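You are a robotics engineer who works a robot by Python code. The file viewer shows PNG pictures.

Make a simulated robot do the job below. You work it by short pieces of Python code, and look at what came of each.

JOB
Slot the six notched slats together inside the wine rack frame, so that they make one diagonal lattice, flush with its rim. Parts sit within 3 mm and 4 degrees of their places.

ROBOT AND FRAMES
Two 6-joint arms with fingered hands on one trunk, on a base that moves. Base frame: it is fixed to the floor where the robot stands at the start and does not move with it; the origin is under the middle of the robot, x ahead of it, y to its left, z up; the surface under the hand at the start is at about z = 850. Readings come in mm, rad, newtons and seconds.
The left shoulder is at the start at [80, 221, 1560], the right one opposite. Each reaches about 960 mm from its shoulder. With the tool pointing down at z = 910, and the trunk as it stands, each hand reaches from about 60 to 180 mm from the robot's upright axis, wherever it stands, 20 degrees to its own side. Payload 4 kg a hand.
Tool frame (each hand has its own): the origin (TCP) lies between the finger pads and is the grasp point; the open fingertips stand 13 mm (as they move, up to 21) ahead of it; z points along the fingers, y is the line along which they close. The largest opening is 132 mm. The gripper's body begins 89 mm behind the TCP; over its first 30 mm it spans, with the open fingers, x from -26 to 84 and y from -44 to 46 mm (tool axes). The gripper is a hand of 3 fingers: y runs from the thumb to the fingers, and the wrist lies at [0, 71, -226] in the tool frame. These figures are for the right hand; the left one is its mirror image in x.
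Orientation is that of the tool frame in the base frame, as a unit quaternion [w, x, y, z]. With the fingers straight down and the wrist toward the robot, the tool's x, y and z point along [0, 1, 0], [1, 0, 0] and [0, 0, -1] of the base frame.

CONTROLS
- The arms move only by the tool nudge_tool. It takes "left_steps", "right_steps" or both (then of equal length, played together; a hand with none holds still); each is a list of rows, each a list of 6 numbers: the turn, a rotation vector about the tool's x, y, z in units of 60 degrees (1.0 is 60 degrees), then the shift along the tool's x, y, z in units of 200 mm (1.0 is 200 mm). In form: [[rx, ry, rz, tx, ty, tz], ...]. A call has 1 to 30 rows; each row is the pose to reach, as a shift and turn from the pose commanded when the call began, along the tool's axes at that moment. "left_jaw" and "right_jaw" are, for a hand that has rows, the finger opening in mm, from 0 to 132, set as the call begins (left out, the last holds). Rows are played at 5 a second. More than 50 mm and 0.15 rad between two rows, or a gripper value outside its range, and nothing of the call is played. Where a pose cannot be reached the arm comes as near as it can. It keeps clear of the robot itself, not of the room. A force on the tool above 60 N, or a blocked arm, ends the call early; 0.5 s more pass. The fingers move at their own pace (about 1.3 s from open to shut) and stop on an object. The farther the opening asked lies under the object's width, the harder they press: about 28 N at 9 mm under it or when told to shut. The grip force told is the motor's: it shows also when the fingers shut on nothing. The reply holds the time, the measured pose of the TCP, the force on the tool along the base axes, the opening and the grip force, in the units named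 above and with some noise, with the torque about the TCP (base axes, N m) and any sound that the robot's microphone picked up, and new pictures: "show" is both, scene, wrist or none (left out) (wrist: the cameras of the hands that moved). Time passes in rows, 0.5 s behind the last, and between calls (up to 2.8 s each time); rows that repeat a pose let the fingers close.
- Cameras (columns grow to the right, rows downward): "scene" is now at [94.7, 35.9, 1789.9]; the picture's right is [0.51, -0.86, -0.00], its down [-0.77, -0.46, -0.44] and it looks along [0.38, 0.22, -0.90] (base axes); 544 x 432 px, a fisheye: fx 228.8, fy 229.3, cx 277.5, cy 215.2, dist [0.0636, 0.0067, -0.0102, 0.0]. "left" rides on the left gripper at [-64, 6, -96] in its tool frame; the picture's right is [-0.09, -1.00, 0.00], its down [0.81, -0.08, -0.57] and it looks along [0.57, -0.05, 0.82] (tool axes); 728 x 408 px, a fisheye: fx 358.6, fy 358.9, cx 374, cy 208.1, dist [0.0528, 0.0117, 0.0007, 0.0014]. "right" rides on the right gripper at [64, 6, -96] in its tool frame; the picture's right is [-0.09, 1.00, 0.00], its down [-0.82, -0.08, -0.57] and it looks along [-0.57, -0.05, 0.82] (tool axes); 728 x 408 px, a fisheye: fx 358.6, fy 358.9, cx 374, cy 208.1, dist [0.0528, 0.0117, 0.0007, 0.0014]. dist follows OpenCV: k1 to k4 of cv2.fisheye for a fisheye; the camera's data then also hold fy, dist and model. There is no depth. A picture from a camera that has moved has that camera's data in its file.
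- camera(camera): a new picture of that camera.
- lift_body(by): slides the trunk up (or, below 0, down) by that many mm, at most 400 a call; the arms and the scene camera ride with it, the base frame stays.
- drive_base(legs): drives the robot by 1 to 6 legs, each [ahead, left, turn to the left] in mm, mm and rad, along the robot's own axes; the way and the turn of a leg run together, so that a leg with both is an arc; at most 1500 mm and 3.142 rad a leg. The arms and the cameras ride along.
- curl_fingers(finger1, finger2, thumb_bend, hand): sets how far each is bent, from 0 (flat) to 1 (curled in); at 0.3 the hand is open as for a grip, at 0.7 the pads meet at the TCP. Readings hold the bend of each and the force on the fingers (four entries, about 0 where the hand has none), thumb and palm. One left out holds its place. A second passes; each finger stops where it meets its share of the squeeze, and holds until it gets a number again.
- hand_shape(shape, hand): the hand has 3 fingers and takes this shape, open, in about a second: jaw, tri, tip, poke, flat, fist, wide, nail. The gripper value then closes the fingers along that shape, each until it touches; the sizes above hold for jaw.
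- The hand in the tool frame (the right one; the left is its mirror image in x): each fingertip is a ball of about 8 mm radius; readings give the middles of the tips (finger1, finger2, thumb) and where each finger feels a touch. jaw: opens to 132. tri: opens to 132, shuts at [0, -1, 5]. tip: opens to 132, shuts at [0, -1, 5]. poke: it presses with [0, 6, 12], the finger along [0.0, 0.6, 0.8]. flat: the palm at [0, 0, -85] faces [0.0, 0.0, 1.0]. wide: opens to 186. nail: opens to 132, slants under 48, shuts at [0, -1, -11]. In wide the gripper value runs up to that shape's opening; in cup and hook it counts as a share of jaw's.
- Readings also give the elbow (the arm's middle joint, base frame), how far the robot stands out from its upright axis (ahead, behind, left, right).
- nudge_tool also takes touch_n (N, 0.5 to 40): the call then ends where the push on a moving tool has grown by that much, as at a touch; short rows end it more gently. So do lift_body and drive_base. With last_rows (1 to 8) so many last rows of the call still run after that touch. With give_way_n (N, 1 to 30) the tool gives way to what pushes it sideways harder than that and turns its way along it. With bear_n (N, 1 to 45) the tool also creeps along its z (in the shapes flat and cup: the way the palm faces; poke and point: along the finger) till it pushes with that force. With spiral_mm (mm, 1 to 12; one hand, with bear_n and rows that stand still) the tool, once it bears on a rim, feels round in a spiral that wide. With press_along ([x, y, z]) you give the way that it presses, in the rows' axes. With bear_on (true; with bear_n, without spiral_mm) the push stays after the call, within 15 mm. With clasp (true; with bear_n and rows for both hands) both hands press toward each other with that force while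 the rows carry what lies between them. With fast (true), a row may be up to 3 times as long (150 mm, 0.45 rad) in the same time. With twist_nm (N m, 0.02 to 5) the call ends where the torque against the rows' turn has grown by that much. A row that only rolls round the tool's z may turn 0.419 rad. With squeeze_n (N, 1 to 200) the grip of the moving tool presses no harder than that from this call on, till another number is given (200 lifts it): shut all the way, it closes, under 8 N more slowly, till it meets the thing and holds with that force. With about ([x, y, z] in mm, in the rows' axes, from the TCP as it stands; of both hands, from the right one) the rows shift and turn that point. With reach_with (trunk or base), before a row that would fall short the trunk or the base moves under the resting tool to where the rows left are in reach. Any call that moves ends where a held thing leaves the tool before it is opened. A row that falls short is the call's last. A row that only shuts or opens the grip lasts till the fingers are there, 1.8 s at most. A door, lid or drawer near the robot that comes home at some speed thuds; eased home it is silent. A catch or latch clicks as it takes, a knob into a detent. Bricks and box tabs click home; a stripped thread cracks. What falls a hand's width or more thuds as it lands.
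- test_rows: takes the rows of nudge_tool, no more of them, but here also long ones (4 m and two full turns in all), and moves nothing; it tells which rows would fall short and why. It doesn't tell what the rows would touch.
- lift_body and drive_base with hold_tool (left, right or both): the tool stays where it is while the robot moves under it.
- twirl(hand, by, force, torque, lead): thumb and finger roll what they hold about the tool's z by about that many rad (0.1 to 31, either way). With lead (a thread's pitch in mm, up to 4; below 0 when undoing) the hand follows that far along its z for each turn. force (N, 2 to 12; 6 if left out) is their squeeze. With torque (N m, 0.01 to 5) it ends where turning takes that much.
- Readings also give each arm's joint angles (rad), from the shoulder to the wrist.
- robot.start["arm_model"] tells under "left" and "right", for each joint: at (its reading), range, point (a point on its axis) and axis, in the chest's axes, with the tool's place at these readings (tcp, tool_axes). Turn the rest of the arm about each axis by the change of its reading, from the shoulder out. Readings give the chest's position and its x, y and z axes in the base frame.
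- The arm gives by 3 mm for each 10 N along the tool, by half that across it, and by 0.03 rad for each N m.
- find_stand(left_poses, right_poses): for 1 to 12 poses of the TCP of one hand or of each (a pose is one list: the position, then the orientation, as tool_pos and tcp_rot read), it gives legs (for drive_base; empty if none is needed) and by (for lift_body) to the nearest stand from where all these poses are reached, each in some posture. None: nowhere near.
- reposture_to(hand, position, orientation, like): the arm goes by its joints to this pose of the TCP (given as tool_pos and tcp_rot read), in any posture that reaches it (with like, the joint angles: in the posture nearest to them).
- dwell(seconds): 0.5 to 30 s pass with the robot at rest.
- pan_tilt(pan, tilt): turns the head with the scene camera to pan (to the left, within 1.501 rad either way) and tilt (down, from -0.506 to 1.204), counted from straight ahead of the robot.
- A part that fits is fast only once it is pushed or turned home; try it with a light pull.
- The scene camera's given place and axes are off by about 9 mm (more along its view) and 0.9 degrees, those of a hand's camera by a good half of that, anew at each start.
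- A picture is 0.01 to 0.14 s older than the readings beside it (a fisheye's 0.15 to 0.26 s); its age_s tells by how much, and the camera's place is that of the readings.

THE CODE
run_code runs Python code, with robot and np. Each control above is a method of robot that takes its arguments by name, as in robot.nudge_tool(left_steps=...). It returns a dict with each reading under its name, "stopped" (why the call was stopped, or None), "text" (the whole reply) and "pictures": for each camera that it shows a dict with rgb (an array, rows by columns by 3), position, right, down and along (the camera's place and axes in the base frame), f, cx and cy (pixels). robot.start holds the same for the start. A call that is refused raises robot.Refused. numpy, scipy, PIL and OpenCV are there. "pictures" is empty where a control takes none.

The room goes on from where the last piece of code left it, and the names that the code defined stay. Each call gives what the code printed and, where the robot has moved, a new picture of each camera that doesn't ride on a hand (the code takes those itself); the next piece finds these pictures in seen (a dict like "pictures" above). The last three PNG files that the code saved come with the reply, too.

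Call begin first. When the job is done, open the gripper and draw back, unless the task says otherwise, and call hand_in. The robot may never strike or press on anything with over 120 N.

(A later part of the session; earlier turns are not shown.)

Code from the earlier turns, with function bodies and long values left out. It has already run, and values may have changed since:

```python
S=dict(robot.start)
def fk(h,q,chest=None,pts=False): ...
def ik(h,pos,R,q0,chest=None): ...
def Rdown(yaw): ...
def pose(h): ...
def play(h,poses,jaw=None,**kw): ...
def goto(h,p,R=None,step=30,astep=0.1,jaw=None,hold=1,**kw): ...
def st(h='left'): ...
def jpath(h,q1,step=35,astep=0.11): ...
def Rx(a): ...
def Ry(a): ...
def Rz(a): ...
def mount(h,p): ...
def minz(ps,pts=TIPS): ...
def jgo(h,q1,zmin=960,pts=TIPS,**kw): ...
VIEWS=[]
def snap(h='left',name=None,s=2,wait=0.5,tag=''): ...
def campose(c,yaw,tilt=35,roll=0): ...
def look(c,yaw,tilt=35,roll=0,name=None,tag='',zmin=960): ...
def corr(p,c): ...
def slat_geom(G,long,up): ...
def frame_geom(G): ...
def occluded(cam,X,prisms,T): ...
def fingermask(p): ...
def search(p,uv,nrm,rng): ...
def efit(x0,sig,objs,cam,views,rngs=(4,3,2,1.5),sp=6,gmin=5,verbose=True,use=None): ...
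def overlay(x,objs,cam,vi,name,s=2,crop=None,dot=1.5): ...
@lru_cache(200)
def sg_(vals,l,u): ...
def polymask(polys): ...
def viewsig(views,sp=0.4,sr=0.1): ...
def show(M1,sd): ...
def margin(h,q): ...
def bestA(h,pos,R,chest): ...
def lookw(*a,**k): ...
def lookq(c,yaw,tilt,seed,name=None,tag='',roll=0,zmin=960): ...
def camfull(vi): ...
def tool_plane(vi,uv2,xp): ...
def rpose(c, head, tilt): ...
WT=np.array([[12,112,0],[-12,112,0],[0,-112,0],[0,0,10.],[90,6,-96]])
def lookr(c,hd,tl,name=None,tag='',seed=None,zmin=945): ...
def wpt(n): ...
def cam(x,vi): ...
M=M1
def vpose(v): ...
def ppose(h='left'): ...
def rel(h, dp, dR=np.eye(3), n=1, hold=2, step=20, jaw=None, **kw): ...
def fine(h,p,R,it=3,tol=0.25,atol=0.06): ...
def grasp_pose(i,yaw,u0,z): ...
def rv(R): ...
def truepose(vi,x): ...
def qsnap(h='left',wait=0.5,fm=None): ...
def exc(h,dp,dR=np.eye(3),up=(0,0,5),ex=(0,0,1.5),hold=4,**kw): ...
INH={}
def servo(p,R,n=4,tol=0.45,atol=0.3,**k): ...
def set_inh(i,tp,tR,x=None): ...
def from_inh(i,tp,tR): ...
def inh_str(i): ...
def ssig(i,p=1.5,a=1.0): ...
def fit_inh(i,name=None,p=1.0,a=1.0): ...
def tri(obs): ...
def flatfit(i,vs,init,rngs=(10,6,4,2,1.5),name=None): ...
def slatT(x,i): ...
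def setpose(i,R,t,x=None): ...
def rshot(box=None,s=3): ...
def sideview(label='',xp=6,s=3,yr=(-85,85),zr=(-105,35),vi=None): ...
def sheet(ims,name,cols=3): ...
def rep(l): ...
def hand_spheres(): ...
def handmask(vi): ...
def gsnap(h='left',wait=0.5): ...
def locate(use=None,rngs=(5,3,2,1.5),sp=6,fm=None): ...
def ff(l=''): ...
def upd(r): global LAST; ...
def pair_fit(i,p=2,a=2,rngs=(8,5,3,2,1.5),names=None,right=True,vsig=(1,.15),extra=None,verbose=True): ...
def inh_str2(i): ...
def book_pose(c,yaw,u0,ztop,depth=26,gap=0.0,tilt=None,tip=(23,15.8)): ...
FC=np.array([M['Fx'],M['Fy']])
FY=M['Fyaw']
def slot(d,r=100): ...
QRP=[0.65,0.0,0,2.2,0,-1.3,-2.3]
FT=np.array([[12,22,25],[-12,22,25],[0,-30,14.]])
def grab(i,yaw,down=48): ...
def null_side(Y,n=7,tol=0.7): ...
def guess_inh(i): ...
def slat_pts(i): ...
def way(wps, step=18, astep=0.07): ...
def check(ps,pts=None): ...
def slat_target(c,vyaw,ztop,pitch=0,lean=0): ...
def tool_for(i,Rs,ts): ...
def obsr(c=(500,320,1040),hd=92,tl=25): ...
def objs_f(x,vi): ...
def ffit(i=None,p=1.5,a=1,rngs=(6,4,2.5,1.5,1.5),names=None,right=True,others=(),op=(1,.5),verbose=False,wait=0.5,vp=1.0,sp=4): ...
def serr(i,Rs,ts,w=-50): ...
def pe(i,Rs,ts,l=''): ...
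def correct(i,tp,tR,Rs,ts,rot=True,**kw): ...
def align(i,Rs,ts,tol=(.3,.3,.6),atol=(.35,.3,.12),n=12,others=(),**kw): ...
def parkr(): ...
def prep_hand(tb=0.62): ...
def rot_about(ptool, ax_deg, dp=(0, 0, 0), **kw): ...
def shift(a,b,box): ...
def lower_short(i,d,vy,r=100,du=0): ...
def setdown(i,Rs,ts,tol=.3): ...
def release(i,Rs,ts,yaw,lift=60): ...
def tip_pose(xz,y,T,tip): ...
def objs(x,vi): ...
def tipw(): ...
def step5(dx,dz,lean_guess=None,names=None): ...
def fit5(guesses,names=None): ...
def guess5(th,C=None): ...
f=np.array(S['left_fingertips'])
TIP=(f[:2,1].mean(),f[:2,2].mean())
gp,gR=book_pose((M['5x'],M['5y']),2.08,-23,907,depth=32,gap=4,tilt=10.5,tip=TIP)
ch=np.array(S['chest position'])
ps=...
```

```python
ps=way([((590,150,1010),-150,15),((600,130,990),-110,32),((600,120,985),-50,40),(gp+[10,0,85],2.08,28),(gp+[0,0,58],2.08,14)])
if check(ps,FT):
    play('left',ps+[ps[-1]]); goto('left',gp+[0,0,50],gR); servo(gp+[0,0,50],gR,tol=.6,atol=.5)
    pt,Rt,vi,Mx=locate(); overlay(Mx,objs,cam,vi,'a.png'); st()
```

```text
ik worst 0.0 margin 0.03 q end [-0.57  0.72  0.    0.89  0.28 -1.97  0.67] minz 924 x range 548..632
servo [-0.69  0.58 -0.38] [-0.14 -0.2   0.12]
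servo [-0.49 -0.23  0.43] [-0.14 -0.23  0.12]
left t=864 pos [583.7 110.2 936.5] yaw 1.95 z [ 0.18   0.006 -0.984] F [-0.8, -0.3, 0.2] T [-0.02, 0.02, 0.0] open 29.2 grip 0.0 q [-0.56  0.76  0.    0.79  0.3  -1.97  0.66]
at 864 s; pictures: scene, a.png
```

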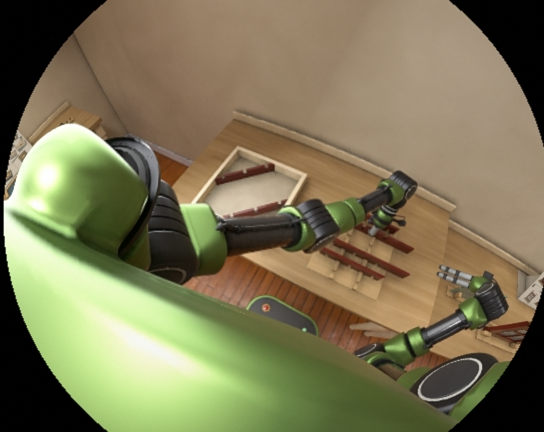

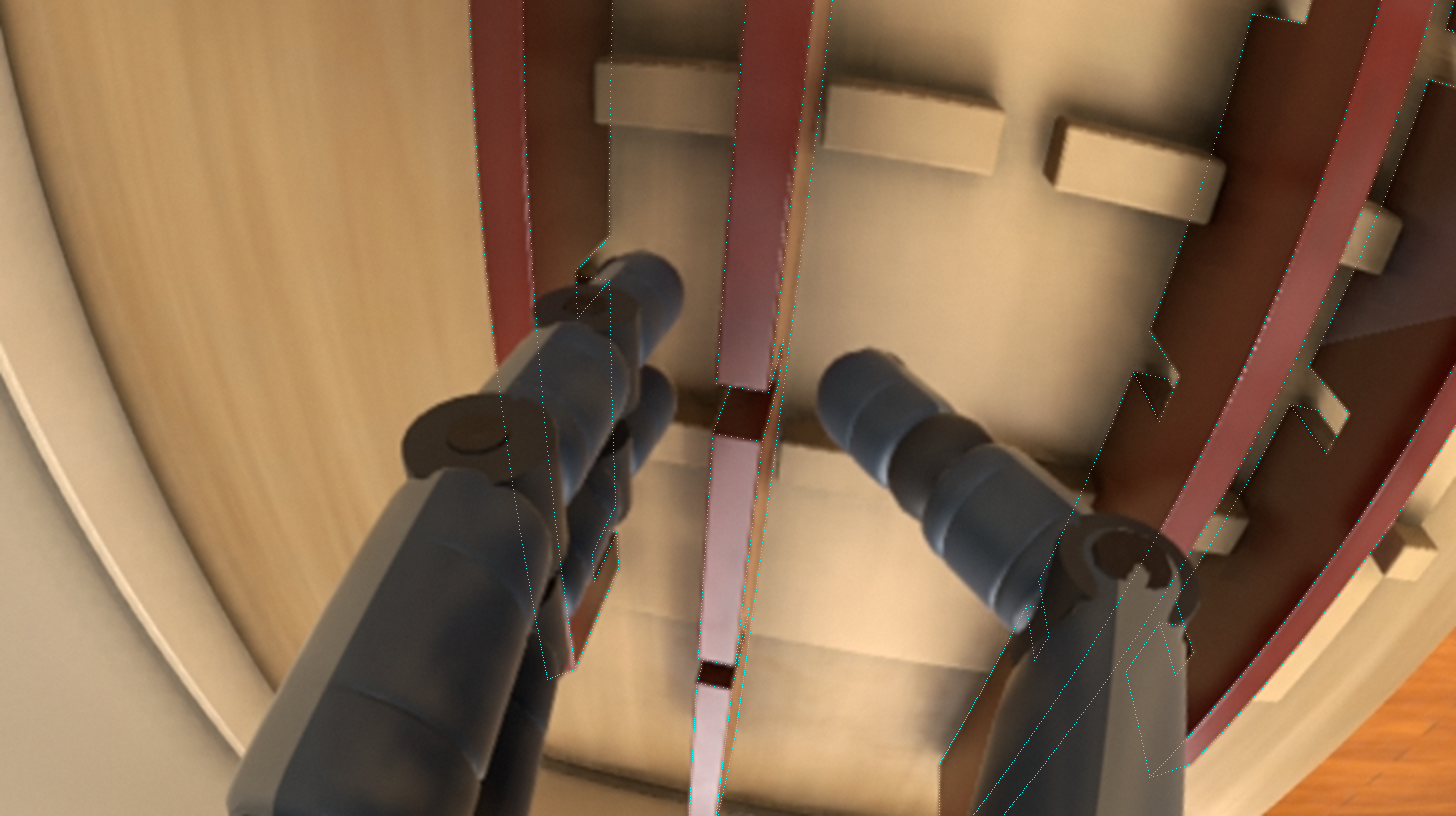

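```python
def grab(i,yaw,u0,depth,down=50,tb=(0.68,0.72,0.76),fmin=12):
    Y=Rdown(yaw)[:,1]
    r=rel('left',[0,0,-down],step=8,touch_n=3); ff('down')
    if r['stopped']: rel('left',[0,0,2]); print('touched early'); st(); return False
    rel('left',-Y*6,step=2)
    for t in tb:
        upd(robot.curl_fingers(thumb_bend=t,hand='left')); ff(t)
        null_side(Y)
        if S['left_finger forces'][4]>fmin: break
    R,t=slatT(M,i); f=np.array(S['left_fingertips']); y=f[:2,1].mean()
    INH[i]=(Rx(11)@np.round(Rdown(yaw).T@R),np.array([-u0,12.6+(y-21.4)*0.8+(depth-26.5)*.19,-13.-(depth-26.5)]))
    pair_fit(i,right=False,p=2,a=2,rngs=(14,10,6,3,2,1.5),names=['a.png'])
    return True
if grab('5',2.08,-23,32):
    rel('left',[0,0,6],step=3); ff('up'); pair_fit('5',right=False,p=1,a=1); upd(robot.dwell(seconds=2)); pair_fit('5',right=False,p=1,a=1,names=['a.png'])
```

```text
down F [0.1, -0.13, -0.06] fing [0.1, 0.0, 0.0, 0.0, 0.1, 0.0] tips [[-12.2, 15.7, 15.2], [11.2, 16.1, 15.7], [-0.5, -25.6, 4.5]] bend [0.6, 0.6, 0.6] touch None
0.68 F [0.61, -0.02, 0.13] fing [0.4, 0.1, 0.1, 0.1, 0.0, 0.0] tips [[-12.2, 15.7, 15.2], [11.2, 16.1, 15.7], [-0.4, -12.4, 4.4]] bend [0.6, 0.6, 0.68] touch [[-11.9, 9.0, 15.0], None, None]
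nulled F [0.45, -0.17, 0.21] fing [0.5, 0.1, 0.0, 0.0, 0.0, 0.1] tips [[-12.2, 15.7, 15.2], [11.2, 16.1, 15.7], [-0.4, -12.4, 4.4]] bend [0.6, 0.6, 0.68] touch [[-12.0, 8.9, 14.4], None, None]
0.72 F [-2.08, -0.28, 0.1] fing [2.6, 1.5, 0.0, 0.0, 6.5, 0.1] tips [[-11.9, 18.9, 16.0], [12.2, 19.3, 15.4], [0.7, -4.7, 2.0]] bend [0.59, 0.59, 0.73] touch [[-12.4, 16.9, -13.1], [12.1, 11.9, 13.2], [-0.4, 2.4, 3.4]]
side -0.66 nulled F [-0.71, 0.19, -0.05] fing [3.0, 1.9, 0.0, 0.0, 5.5, 0.1] tips [[-11.9, 18.9, 16.0], [12.5, 19.0, 16.1], [0.7, -4.7, 2.0]] bend [0.58, 0.59, 0.73] touch [[-12.1, 16.7, -12.8], [12.0, 12.9, 13.0], [0.4, 1.8, 3.5]]
0.76 F [-5.8, -0.67, 0.07] fing [6.1, 4.2, 0.1, 0.0, 15.8, 0.0] tips [[-12.8, 22.9, 15.9], [12.5, 21.6, 15.6], [-0.4, -0.5, -0.5]] bend [0.56, 0.57, 0.76] touch [[-12.0, 20.4, -15.2], [12.1, 21.3, -13.2], [0.1, 5.9, 0.9]]
side -2.95 side 0.66 nulled F [1.35, 0.32, -0.21] fing [5.2, 3.8, 0.1, 0.1, 9.2, 0.0] tips [[-11.9, 22.4, 15.4], [11.9, 21.1, 15.7], [0.3, -0.4, -0.1]] bend [0.56, 0.57, 0.75] touch [[-11.5, 20.3, -13.9], [11.9, 16.1, 13.9], [-1.4, 6.2, 2.1]]
n 444 median|r| 0.21 frac>1: 0.07
5 {'5x': '582.10±0.18', '5y': '133.73±0.58', '5z': '905.26±0.49', '5yaw': '2.13±0.09', '5lean': '2.43±0.18', '5pitch': '0.48±0.21'} inhand t=[ 23.54  14.66 -17.23] rot=[ 7.83  0.36 -0.1 ]
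up F [0.02, -0.1, -1.69] fing [5.2, 4.0, 0.0, 0.0, 9.6, 0.1] tips [[-11.9, 22.4, 15.4], [11.9, 23.0, 16.3], [0.3, -0.4, -0.1]] bend [0.56, 0.56, 0.74] touch [[-12.3, 21.0, -14.4], [11.3, 17.7, 14.2], [-0.3, 6.5, 0.9]]
n 447 median|r| 0.23 frac>1: 0.06
5 {'5x': '581.95±0.17', '5y': '134.12±0.52', '5z': '912.20±0.41', '5yaw': '1.90±0.09', '5lean': '2.70±0.19', '5pitch': '-0.59±0.21'} inhand t=[ 23.72  14.74 -17.26] rot=[ 7.59 -0.7   0.09]
n 444 median|r| 0.21 frac>1: 0.07
5 {'5x': '581.92±0.17', '5y': '134.06±0.52', '5z': '912.34±0.42', '5yaw': '1.89±0.09', '5lean': '2.71±0.19', '5pitch': '-0.71±0.20'} inhand t=[ 23.65  14.71 -17.4 ] rot=[ 7.58 -0.8   0.1 ]
at 887 s; pictures: scene, a.png
```

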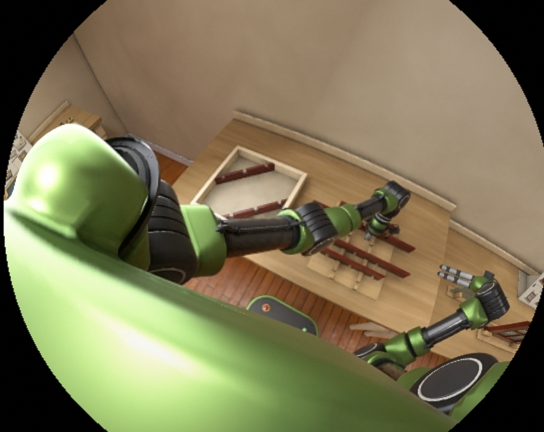

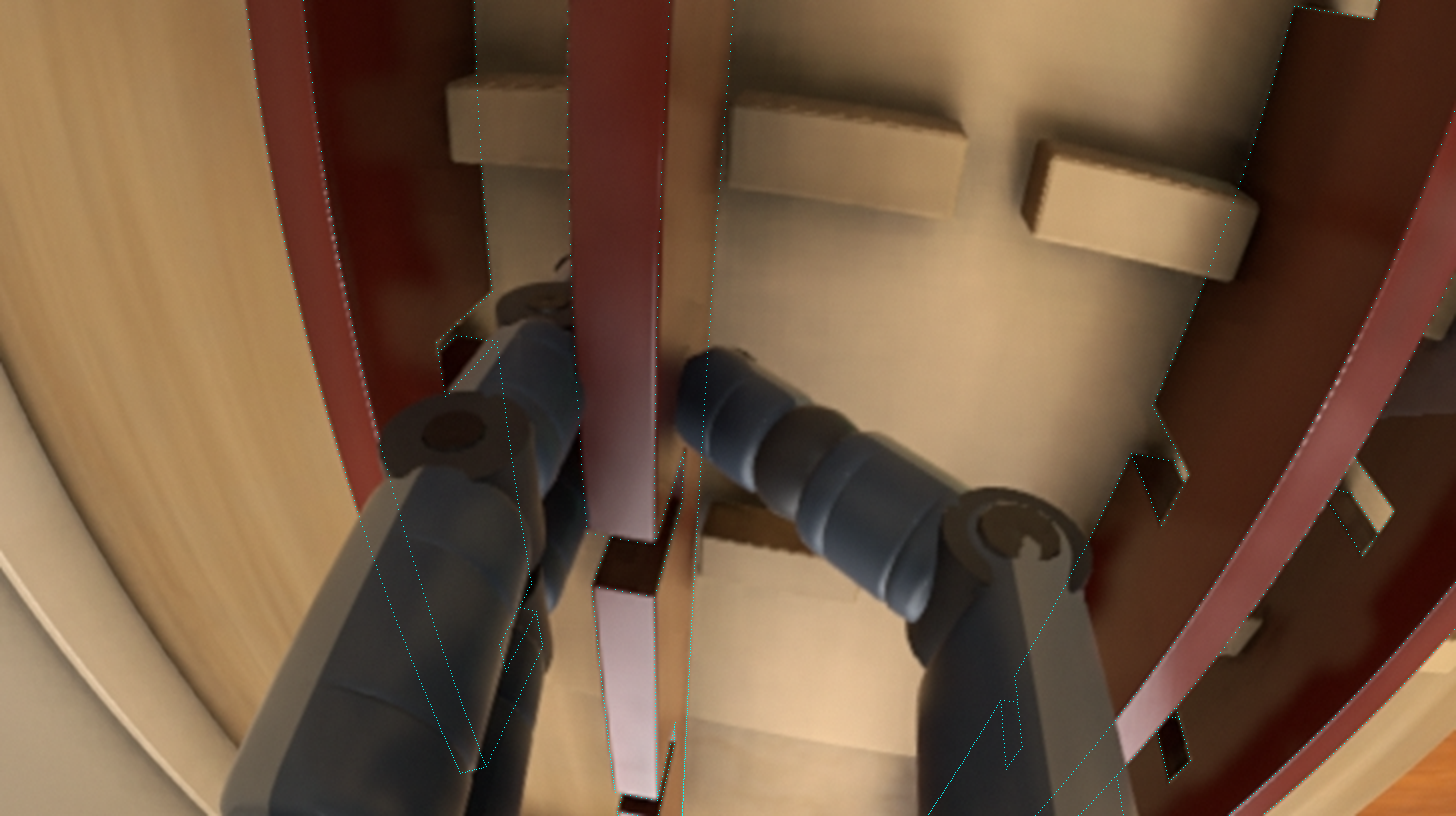

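```python
Y=Rdown(2.08)[:,1]
y0=np.array(S['left_fingertips'])[:2,1].mean()
rel('left',-Y*1.5); upd(robot.curl_fingers(thumb_bend=0.80,hand='left')); ff('.8'); null_side(Y)
y1=np.array(S['left_fingertips'])[:2,1].mean(); INH['5']=(INH['5'][0],INH['5'][1]+[0,(y1-y0)*.8,0])
pair_fit('5',right=False,p=2,a=2,rngs=(14,10,6,3,2,1.5))
rel('left',[0,0,14],step=3); ff('up')
for k in range(3):
    pair_fit('5',right=False,p=1,a=1,names=['a.png']); upd(robot.dwell(seconds=2))
n=len(VIEWS); print(shift(n-3,n-1,(295,255,330,305)))
```

```text
.8 F [0.53, 0.03, -1.42] fing [4.6, 3.2, 0.0, 0.1, 7.2, 0.1] tips [[-12.1, 23.7, 16.0], [11.9, 23.0, 16.3], [0.5, -0.2, -1.6]] bend [0.56, 0.56, 0.8] touch [[-12.0, 21.7, -13.1], [11.8, 16.5, 14.3], [-0.7, 6.9, -0.7]]
nulled F [0.81, 0.17, -1.08] fing [4.6, 3.2, 0.1, 0.1, 7.1, 0.1] tips [[-12.1, 23.7, 16.0], [11.9, 23.0, 16.3], [0.5, -0.2, -1.6]] bend [0.56, 0.56, 0.8] touch [[-11.9, 21.3, -14.5], [11.8, 16.4, 14.1], [-0.4, 6.6, -1.4]]
n 442 median|r| 0.21 frac>1: 0.07
5 {'5x': '580.57±0.18', '5y': '134.32±0.61', '5z': '911.16±0.47', '5yaw': '2.21±0.09', '5lean': '2.77±0.18', '5pitch': '-0.73±0.21'} inhand t=[ 24.35  14.58 -16.73] rot=[ 7.58 -0.8  -0.22]
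up F [-0.19, 0.11, -1.89] fing [4.1, 3.4, 0.0, 0.0, 7.7, 0.1] tips [[-12.1, 23.7, 16.0], [11.9, 23.0, 16.3], [0.5, -0.2, -1.6]] bend [0.56, 0.56, 0.8] touch [[-11.6, 20.2, -13.2], [11.7, 17.4, 13.4], [-0.2, 7.6, -1.3]]
n 519 median|r| 0.24 frac>1: 0.05
5 {'5x': '580.17±0.18', '5y': '135.37±0.51', '5z': '925.07±0.38', '5yaw': '1.56±0.09', '5lean': '2.61±0.18', '5pitch': '-0.97±0.19'} inhand t=[ 24.69  14.84 -16.35] rot=[ 7.84 -1.13  0.42]
n 512 median|r| 0.24 frac>1: 0.05
5 {'5x': '580.22±0.18', '5y': '135.59±0.52', '5z': '924.88±0.38', '5yaw': '1.56±0.09', '5lean': '2.58±0.18', '5pitch': '-0.97±0.19'} inhand t=[ 24.9   14.86 -16.19] rot=[ 7.85 -1.13  0.41]
n 511 median|r| 0.24 frac>1: 0.04
5 {'5x': '580.23±0.18', '5y': '135.69±0.52', '5z': '924.80±0.39', '5yaw': '1.57±0.09', '5lean': '2.57±0.18', '5pitch': '-0.97±0.19'} inhand t=[ 25.01  14.87 -16.11] rot=[ 7.86 -1.13  0.41]
[-0.002 -0.018]
at 901 s; pictures: scene, a.png
```

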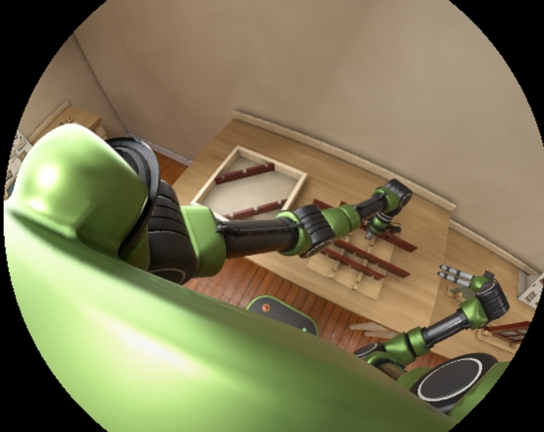

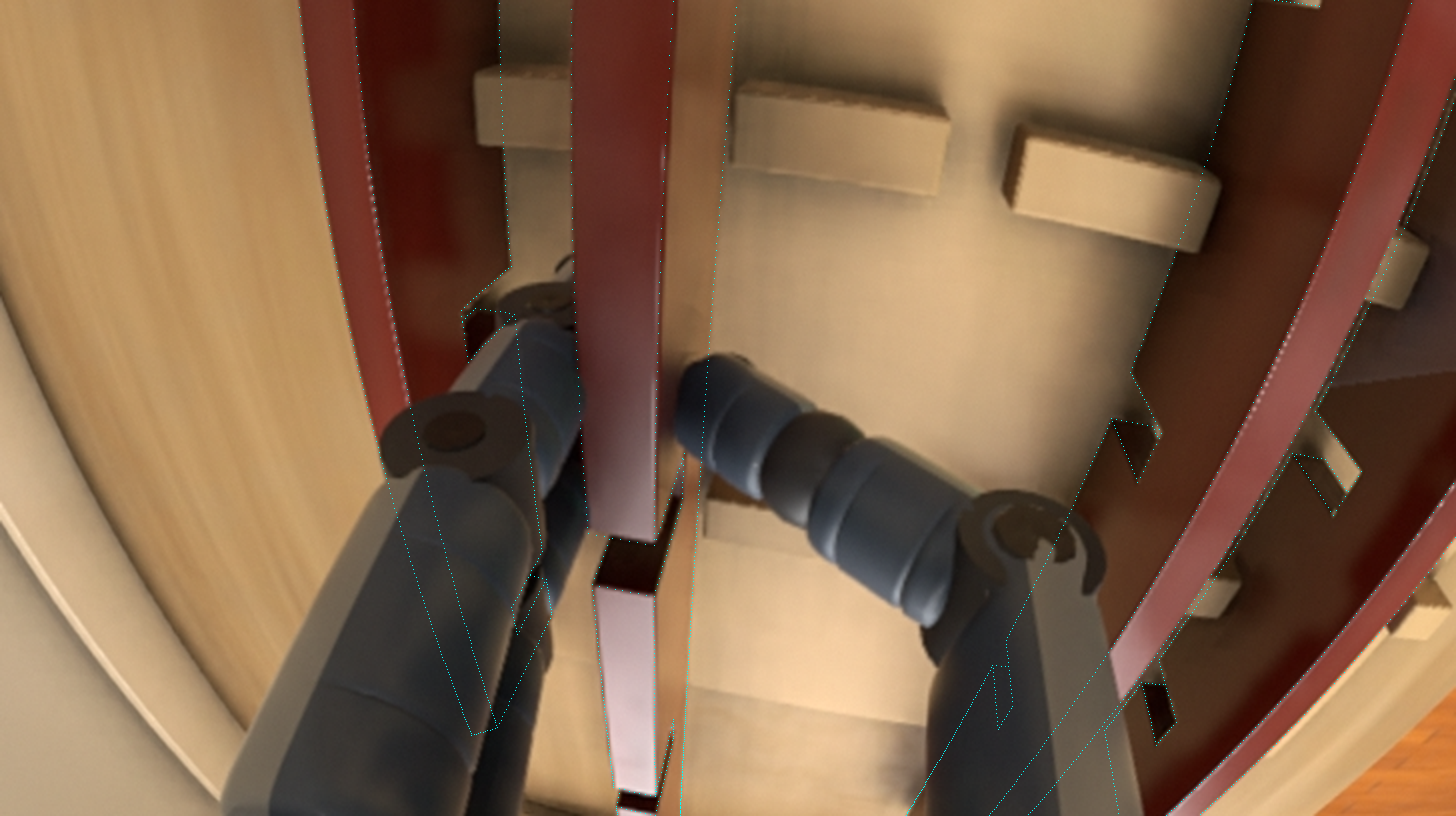

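```python
def tighten(i,t):
    y0=np.array(S['left_fingertips'])[:2,1].mean()
    upd(robot.curl_fingers(thumb_bend=t,hand='left')); ff(t)
    y1=np.array(S['left_fingertips'])[:2,1].mean(); INH[i]=(INH[i][0],INH[i][1]+[0,(y1-y0)*.8,0])
    pair_fit(i,right=False,p=2,a=2,rngs=(14,10,6,3,2,1.5),names=['a.png'])
tighten('5',0.835)
if S['left_finger forces'][4]>6:
    upd(robot.lift_body(by=105)); ff(); pair_fit('5',right=False,p=1,a=1); st(); print(S['chest position'])
```

```text
0.835 F [0.16, 0.07, -1.63] fing [10.9, 9.3, 0.0, 0.1, 20.5, 0.0] tips [[-12.2, 30.2, 15.5], [12.5, 29.9, 15.0], [-0.2, 8.4, -6.4]] bend [0.52, 0.52, 0.83] touch [[-10.9, 26.0, -14.5], [11.1, 27.4, -13.3], [-0.9, 13.7, -4.9]]
n 504 median|r| 0.23 frac>1: 0.03
5 {'5x': '586.44±0.22', '5y': '135.50±0.60', '5z': '925.92±0.43', '5yaw': '0.77±0.09', '5lean': '4.87±0.17', '5pitch': '-1.28±0.17'} inhand t=[ 24.67  21.13 -16.11] rot=[ 5.54 -1.56  1.19]
 F [-0.1, -0.15, -1.67] fing [10.8, 9.3, 0.0, 0.1, 20.4, 0.1] tips [[-12.2, 30.2, 15.5], [12.5, 29.9, 15.0], [-0.2, 8.4, -6.4]] bend [0.52, 0.52, 0.83] touch [[-10.7, 26.1, -15.1], [12.3, 26.7, -13.0], [-0.3, 13.5, -6.1]]
n 545 median|r| 0.19 frac>1: 0.02
5 {'5x': '586.48±0.31', '5y': '135.55±0.52', '5z': '1030.39±0.45', '5yaw': '0.78±0.08', '5lean': '5.05±0.19', '5pitch': '-1.38±0.16'} inhand t=[ 24.75  21.1  -15.99] rot=[ 5.29 -1.55  1.13]
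left t=906 pos [ 568.6  110.3 1012.4] yaw 2.11 z [ 0.179  0.008 -0.984] F [-1.2, -0.2, -1.7] T [-0.04, 0.03, 0.03] open 18.8 grip 20.1 q [-0.57  0.72  0.    0.79  0.31 -1.92  0.65]
[3.9, 225.1, 1566.1]
at 906 s; pictures: scene, a.png
```

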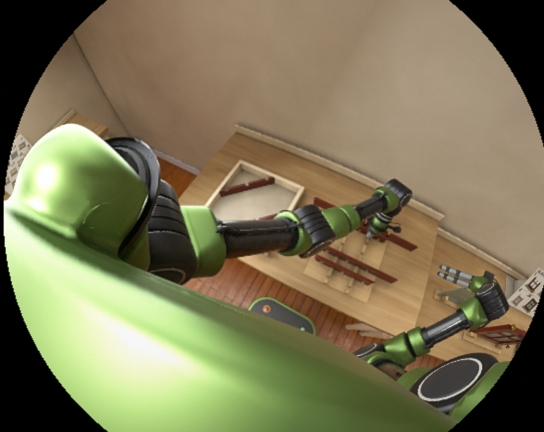

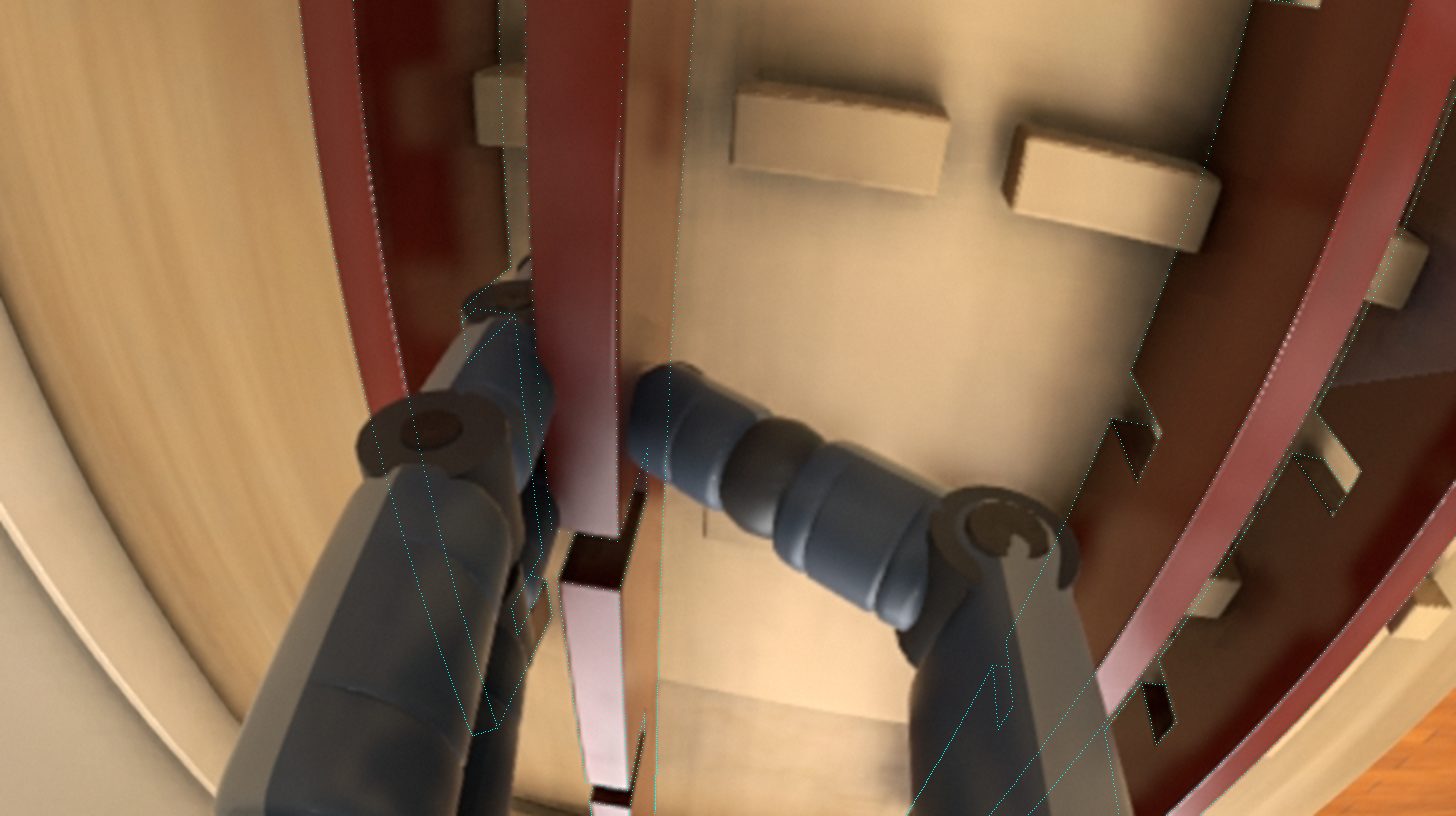

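```python
upd(robot.drive_base(legs=[[0,90,0]])); ff(); p,R=pose('left')
tp,tR=tool_for('5',*slat_target(FC,225+FY,990))
ps=way([((540,260,1010),2,25),((520,420,1010),-30,32),((500,560,1010),-80,25),(tp+[0,0,25],-133,5.3),(tp+[0,0,15],-133,5.3)],step=14,astep=.055)
if check(ps,slat_pts('5')):
    play('left',ps+[ps[-1]]); st(); ff()
    obsr((500,320,1050),92,24); st('right')
    ffit('5',p=2,a=2,rngs=(10,6,4,2.5,1.5),names=['a.png','b.png'],verbose=True); print(inh_str2('5'))
```

```text
F [0.11, 0.11, -1.75] fing [11.0, 9.3, 0.1, 0.1, 20.4, 0.1] tips [[-12.2, 30.2, 15.5], [12.5, 29.9, 15.0], [-0.2, 8.4, -6.4]] bend [0.52, 0.52, 0.83] touch [[-10.5, 25.4, -14.3], [12.2, 27.9, -13.2], [0.3, 13.8, -5.9]]
ik worst 0.0 margin 0.02 q end [ 0.21  0.01  0.    1.74 -0.35 -1.25 -2.51] minz 948 x range 287..759
left t=922 pos [488.9 652.6 986.7] yaw -132.98 z [-0.057 -0.068 -0.996] F [-0.1, 0.6, -2.0] T [0.05, -0.04, -0.02] open 19.1 grip 20.2 q [ 0.21 -0.    0.    1.76 -0.35 -1.25 -2.51]
 F [0.11, 0.35, -1.41] fing [11.2, 9.6, 0.1, 0.0, 20.8, 0.0] tips [[-11.5, 31.0, 16.8], [11.9, 31.3, 16.6], [-0.6, 8.6, -6.9]] bend [0.52, 0.52, 0.84] touch [[-10.8, 27.0, -14.5], [12.4, 26.6, -13.8], [0.6, 14.0, -6.0]]
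1.915685423979566e-13
right t=928 pos [506.3 418.6 986.2] yaw -177.58 z [-0.018  0.408 -0.913] F [1.0, -0.2, -0.8] T [0.0, -0.02, -0.01] open 186.2 grip 0.0 q [-0.57  0.11  0.    1.56 -0.07 -0.87 -2.44]
n 1616 median|r| 0.23 frac>1: 0.03
inhand t=[ 22.93  21.25 -17.34] rot=[ 4.77 -2.51  1.43]
at 929 s; pictures: scene, a.png, b.png
```

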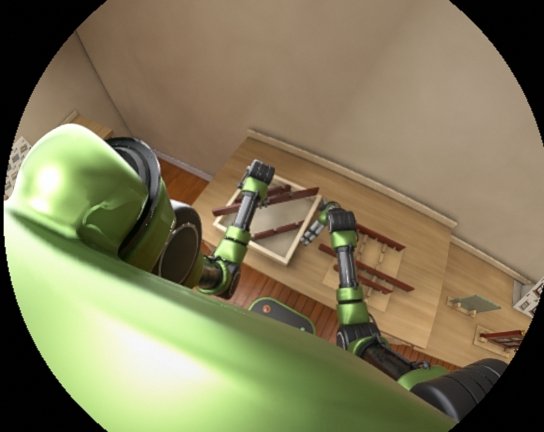

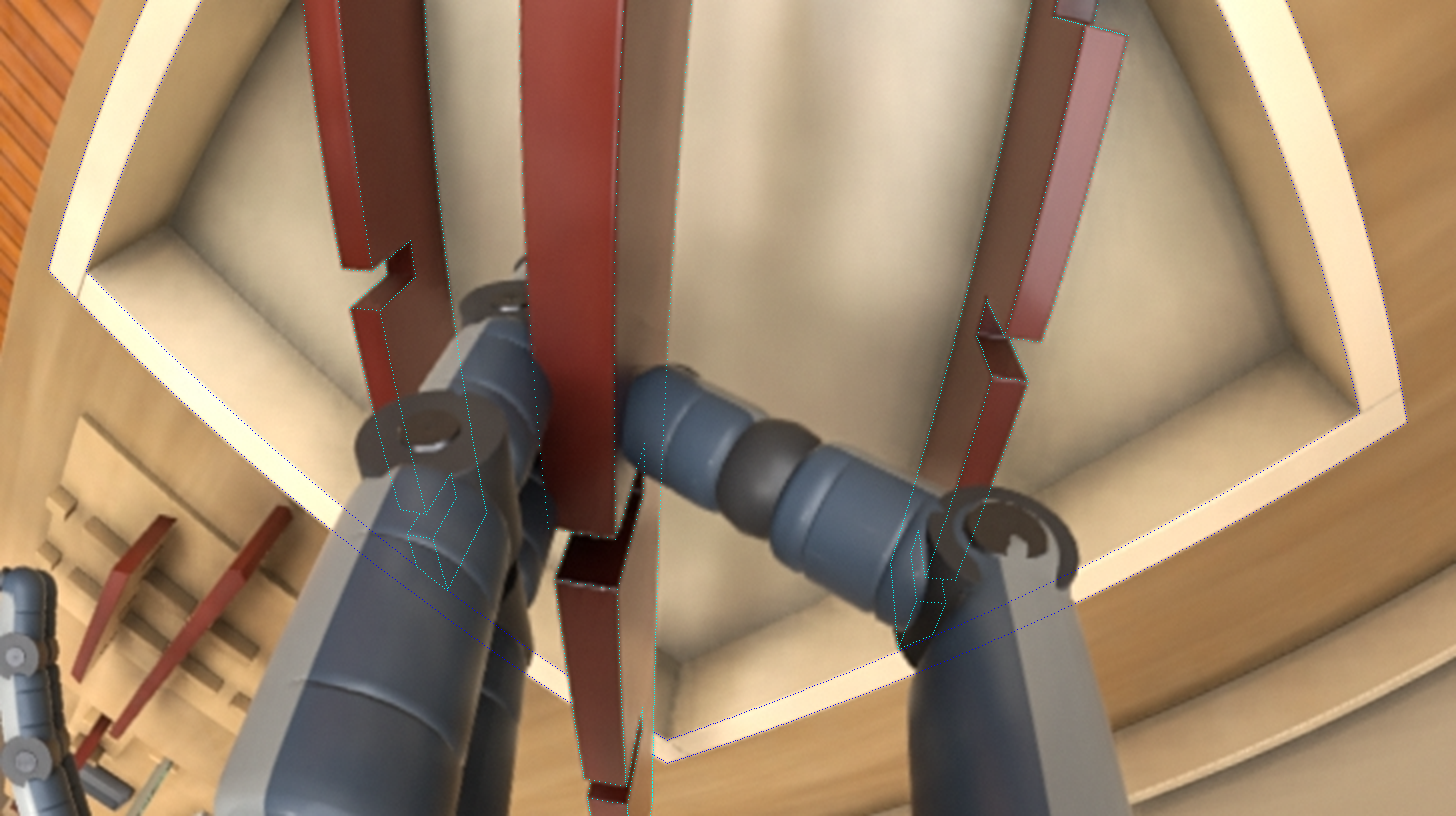

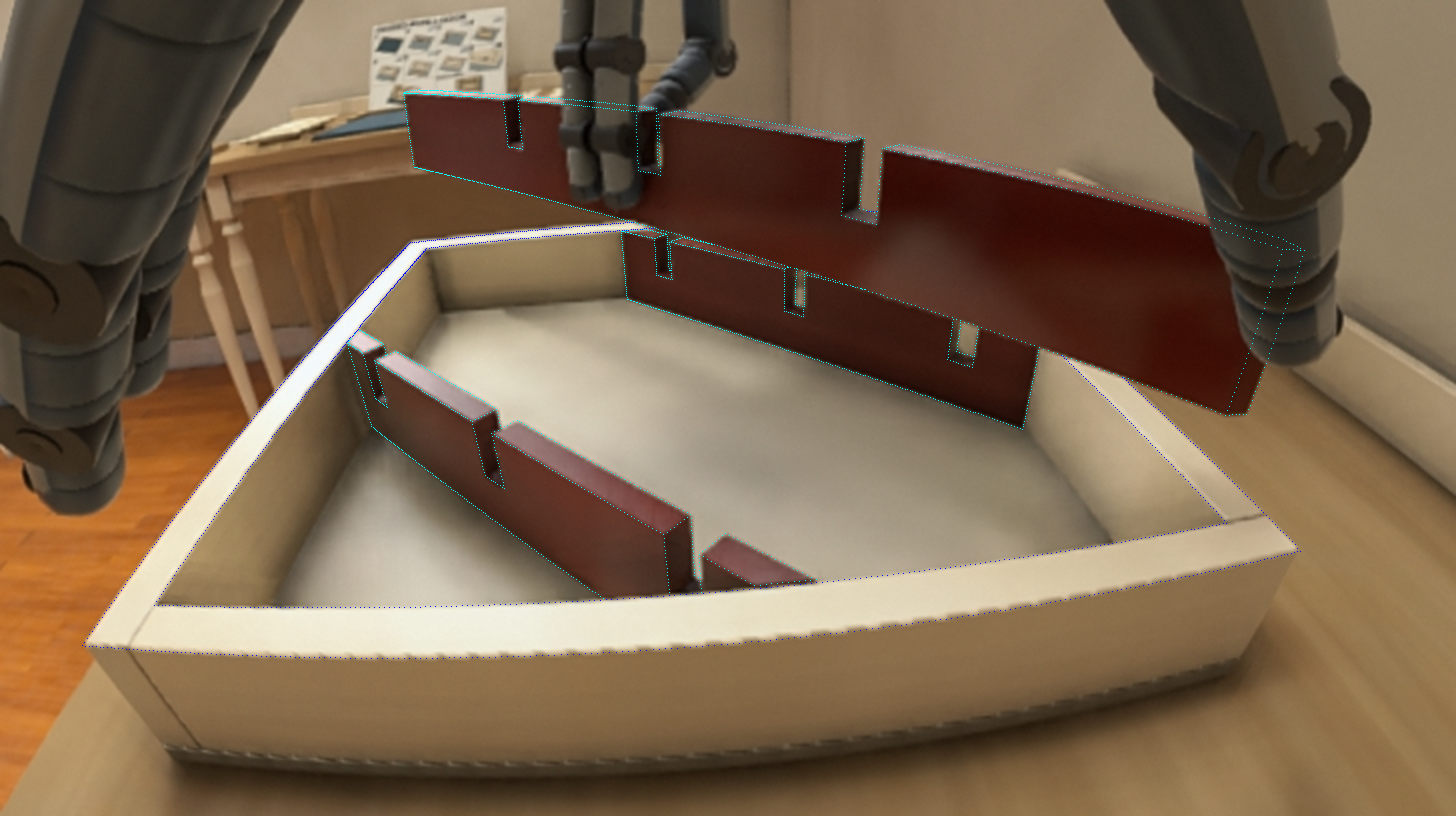

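```python
import inspect
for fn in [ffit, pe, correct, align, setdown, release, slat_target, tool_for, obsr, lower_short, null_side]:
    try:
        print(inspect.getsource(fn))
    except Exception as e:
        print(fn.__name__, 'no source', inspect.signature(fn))
st('left'); st('right')
print({k:(np.round(v,2) if not isinstance(v,dict) else v) for k,v in M.items()})
```

```text
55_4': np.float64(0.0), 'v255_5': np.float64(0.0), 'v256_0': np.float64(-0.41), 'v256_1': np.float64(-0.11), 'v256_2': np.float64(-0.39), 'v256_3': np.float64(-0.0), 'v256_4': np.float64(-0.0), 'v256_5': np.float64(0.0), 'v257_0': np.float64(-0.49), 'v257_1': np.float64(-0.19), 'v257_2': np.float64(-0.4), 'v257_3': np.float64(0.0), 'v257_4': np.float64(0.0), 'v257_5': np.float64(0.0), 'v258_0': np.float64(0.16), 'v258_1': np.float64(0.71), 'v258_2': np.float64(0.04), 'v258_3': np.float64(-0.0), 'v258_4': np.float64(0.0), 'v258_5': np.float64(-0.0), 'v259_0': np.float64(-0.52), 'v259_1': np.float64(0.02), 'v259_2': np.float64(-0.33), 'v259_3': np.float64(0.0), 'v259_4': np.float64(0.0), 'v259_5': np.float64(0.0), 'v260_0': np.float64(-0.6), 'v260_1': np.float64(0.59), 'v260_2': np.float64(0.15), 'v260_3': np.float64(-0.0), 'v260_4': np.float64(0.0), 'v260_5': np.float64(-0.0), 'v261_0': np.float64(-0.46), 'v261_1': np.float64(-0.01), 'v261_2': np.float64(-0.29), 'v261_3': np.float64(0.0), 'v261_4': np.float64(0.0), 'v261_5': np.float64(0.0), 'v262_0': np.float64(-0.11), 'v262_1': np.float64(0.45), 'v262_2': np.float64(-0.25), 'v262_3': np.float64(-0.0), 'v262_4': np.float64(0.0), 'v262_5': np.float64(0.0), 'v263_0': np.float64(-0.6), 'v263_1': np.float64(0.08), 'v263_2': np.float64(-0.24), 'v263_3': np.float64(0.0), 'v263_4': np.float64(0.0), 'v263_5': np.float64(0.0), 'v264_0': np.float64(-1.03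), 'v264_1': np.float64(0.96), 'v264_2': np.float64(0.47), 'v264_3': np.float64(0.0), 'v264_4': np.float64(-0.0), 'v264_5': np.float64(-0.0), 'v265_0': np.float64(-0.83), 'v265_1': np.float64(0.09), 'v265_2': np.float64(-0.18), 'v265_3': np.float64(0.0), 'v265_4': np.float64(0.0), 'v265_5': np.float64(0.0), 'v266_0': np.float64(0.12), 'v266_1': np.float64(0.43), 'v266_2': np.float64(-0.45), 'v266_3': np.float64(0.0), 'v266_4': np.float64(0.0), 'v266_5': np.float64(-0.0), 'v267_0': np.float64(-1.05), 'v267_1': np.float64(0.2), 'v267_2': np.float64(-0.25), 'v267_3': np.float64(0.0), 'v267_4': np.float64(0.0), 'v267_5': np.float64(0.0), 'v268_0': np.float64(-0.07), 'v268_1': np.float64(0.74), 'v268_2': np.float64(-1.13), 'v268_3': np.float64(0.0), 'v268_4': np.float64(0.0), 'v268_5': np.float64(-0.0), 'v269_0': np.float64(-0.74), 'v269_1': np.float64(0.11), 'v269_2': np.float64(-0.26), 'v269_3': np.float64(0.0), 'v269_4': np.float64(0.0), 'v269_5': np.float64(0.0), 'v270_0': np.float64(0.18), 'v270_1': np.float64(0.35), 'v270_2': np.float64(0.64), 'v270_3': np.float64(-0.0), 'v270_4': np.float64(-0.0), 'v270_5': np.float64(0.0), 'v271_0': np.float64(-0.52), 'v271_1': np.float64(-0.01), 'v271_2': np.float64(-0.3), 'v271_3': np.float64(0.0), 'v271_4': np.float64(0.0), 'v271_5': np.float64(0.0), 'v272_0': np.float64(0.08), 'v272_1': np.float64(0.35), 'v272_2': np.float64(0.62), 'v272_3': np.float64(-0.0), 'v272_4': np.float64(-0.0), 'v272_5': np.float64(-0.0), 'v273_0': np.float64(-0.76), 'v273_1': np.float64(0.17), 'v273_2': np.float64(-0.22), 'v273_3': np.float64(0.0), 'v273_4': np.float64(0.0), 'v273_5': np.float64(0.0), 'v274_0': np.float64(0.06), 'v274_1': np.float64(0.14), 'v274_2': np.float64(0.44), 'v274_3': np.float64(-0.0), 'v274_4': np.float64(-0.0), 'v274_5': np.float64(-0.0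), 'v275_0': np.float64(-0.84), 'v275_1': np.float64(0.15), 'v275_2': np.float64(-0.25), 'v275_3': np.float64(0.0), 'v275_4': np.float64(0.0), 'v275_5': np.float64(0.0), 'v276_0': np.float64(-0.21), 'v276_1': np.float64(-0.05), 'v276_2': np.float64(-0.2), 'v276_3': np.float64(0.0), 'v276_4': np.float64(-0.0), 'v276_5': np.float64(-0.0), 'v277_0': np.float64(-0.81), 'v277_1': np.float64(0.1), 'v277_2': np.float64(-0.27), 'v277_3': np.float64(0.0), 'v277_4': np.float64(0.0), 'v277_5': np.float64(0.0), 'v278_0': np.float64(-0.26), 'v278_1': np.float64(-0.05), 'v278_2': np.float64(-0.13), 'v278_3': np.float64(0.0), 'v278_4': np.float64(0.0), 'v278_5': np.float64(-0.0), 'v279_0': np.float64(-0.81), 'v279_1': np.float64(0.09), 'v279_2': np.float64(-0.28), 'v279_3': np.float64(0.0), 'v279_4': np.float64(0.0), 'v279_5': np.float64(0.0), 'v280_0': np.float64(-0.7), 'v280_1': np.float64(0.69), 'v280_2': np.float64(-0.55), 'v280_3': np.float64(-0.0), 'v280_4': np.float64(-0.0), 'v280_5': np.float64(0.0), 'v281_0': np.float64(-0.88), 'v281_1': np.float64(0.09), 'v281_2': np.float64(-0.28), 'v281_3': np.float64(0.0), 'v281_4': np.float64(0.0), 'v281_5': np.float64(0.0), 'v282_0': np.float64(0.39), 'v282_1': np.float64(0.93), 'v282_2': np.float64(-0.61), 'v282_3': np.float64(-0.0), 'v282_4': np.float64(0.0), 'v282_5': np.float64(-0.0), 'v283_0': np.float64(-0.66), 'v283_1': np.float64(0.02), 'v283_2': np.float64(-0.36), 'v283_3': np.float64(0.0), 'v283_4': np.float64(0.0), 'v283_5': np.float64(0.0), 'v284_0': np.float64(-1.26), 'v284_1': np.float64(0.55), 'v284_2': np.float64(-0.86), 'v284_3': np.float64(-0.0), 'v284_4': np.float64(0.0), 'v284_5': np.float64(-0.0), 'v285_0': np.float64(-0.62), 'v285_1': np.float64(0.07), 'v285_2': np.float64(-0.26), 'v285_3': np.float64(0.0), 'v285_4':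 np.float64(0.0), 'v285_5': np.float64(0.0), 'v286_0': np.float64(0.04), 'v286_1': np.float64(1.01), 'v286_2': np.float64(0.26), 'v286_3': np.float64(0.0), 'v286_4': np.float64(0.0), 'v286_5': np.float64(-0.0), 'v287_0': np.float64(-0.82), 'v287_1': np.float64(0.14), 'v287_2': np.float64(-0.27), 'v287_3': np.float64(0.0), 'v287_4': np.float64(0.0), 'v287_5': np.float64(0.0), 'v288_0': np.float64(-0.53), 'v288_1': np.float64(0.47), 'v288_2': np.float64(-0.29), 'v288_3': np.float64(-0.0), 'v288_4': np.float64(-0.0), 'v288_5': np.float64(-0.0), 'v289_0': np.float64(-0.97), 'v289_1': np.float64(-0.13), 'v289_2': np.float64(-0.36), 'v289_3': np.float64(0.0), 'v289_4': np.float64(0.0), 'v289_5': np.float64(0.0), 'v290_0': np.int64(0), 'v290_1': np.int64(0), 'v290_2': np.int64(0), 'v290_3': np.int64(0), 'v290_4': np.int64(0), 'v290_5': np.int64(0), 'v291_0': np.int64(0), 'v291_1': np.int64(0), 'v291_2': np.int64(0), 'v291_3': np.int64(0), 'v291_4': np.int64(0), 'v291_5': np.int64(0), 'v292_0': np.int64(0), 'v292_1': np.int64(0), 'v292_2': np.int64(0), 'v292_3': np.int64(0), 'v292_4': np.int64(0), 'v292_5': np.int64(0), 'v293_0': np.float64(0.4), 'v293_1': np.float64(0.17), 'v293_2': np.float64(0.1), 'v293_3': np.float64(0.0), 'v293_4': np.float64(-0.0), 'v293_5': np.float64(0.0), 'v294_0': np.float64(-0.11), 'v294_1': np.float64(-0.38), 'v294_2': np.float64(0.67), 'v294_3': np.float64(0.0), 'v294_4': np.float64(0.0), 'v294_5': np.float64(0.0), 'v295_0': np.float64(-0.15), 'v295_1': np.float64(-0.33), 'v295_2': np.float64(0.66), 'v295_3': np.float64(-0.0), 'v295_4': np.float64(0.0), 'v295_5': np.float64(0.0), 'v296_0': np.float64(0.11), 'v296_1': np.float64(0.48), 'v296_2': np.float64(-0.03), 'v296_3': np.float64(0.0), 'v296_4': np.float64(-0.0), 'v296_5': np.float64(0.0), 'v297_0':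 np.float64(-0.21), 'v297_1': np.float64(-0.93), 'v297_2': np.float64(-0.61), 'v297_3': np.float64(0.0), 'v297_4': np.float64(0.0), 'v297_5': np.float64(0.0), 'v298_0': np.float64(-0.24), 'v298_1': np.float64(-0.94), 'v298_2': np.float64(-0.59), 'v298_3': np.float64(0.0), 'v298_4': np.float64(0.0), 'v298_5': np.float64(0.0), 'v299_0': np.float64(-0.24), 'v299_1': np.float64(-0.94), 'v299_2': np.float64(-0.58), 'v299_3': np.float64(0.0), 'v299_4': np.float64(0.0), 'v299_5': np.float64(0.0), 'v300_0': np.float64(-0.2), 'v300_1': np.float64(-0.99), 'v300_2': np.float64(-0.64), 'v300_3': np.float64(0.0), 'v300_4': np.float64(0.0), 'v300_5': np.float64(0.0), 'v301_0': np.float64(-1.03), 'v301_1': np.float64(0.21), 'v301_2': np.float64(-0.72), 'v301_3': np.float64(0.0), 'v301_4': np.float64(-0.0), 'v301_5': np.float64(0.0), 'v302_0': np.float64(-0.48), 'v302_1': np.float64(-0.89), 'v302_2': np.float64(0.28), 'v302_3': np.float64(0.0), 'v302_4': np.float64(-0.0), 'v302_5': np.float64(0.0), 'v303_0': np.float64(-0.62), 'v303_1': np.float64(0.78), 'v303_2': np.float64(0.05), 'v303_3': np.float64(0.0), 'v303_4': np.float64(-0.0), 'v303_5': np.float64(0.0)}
at 929 s; pictures: none, as the robot has not moved
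```

```python
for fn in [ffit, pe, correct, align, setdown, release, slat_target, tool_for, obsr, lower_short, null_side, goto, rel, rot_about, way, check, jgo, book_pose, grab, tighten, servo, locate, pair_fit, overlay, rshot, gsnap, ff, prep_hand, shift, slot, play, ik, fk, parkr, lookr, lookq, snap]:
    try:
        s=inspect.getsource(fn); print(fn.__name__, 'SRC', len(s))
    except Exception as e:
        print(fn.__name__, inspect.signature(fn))
st('left'); st('right')
print({k:round(float(v),2) for k,v in M.items() if not k.startswith('v')})
```

```text
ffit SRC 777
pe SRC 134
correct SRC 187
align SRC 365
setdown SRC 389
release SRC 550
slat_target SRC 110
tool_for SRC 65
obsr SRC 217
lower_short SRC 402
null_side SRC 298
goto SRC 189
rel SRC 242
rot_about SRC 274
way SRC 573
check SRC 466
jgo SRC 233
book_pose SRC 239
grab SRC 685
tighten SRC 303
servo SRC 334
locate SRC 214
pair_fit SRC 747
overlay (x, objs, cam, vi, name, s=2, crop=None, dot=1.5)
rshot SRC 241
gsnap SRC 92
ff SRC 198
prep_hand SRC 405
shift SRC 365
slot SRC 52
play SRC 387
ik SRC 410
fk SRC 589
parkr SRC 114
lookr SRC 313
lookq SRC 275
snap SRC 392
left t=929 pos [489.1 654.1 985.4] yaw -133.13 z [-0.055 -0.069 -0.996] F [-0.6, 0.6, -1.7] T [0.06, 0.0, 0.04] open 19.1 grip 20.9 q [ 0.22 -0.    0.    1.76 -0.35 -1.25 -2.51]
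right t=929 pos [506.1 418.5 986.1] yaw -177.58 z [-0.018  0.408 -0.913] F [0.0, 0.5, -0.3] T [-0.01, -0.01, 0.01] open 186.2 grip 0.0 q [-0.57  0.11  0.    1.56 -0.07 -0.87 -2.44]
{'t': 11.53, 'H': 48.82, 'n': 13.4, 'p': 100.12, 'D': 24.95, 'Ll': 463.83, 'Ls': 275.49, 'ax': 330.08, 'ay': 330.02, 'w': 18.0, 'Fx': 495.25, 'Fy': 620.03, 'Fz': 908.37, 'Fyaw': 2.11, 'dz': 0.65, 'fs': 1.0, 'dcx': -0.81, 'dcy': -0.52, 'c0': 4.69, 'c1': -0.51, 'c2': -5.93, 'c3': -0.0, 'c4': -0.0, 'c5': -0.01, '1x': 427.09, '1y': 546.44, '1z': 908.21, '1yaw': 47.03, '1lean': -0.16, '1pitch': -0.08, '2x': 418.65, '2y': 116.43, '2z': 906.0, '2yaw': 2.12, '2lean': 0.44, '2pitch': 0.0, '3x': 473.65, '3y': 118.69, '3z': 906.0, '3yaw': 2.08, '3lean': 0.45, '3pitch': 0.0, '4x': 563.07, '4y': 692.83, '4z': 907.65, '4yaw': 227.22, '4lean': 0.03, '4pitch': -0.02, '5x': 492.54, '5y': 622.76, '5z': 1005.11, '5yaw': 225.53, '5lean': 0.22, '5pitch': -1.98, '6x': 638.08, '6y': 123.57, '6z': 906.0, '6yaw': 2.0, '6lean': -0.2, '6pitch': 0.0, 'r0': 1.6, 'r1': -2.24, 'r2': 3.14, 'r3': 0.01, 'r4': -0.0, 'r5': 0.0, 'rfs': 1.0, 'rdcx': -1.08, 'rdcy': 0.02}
at 929 s; pictures: none, as the robot has not moved
```

```python
U5=Rz(225+FY-90)[:,0]; V5=Rz(225+FY-90)[:,1]
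C5=FC+0.3*V5[:2]
print(U5,V5,C5)
ffit('5',p=3,a=2,rngs=(10,6,4,2.5,1.5,1.5)); pe('5',*slat_target(C5,225+FY,985))
align('5',*slat_target(C5,225+FY,985),tol=(1,1,1.5),atol=(.4,.3,.25),n=5,touch_n=3)
ffit('5',names=['a.png','b.png']); st('left'); ff()
```

```text
[-0.733  0.681  0.   ] [-0.681 -0.733  0.   ] [495.048 619.808]
 5 du 5.74 dv -0.27 dz 20.76 | lean 0.22 pitch -1.98 yaw -1.59
al 5 du 5.74 dv -0.25 dz 20.76 | lean 0.22 pitch -1.99 yaw -1.59
al 5 du -0.13 dv 0.30 dz -0.15 | lean 0.30 pitch -0.24 yaw -0.04
left t=932 pos [492.  649.8 964.3] yaw -131.61 z [-0.033 -0.092 -0.995] F [0.1, 0.4, -0.8] T [0.05, 0.02, -0.01] open 19.2 grip 20.9 q [ 0.22 -0.01  0.    1.71 -0.34 -1.19 -2.45]
 F [-0.21, -0.22, -1.52] fing [11.2, 9.6, 0.1, 0.0, 20.9, 0.0] tips [[-11.5, 31.0, 16.8], [11.9, 31.3, 16.6], [-0.6, 8.6, -6.9]] bend [0.52, 0.52, 0.84] touch [[-11.0, 27.0, -15.6], [12.5, 27.8, -13.0], [-0.2, 14.0, -6.2]]
at 933 s; pictures: scene, a.png, b.png
```

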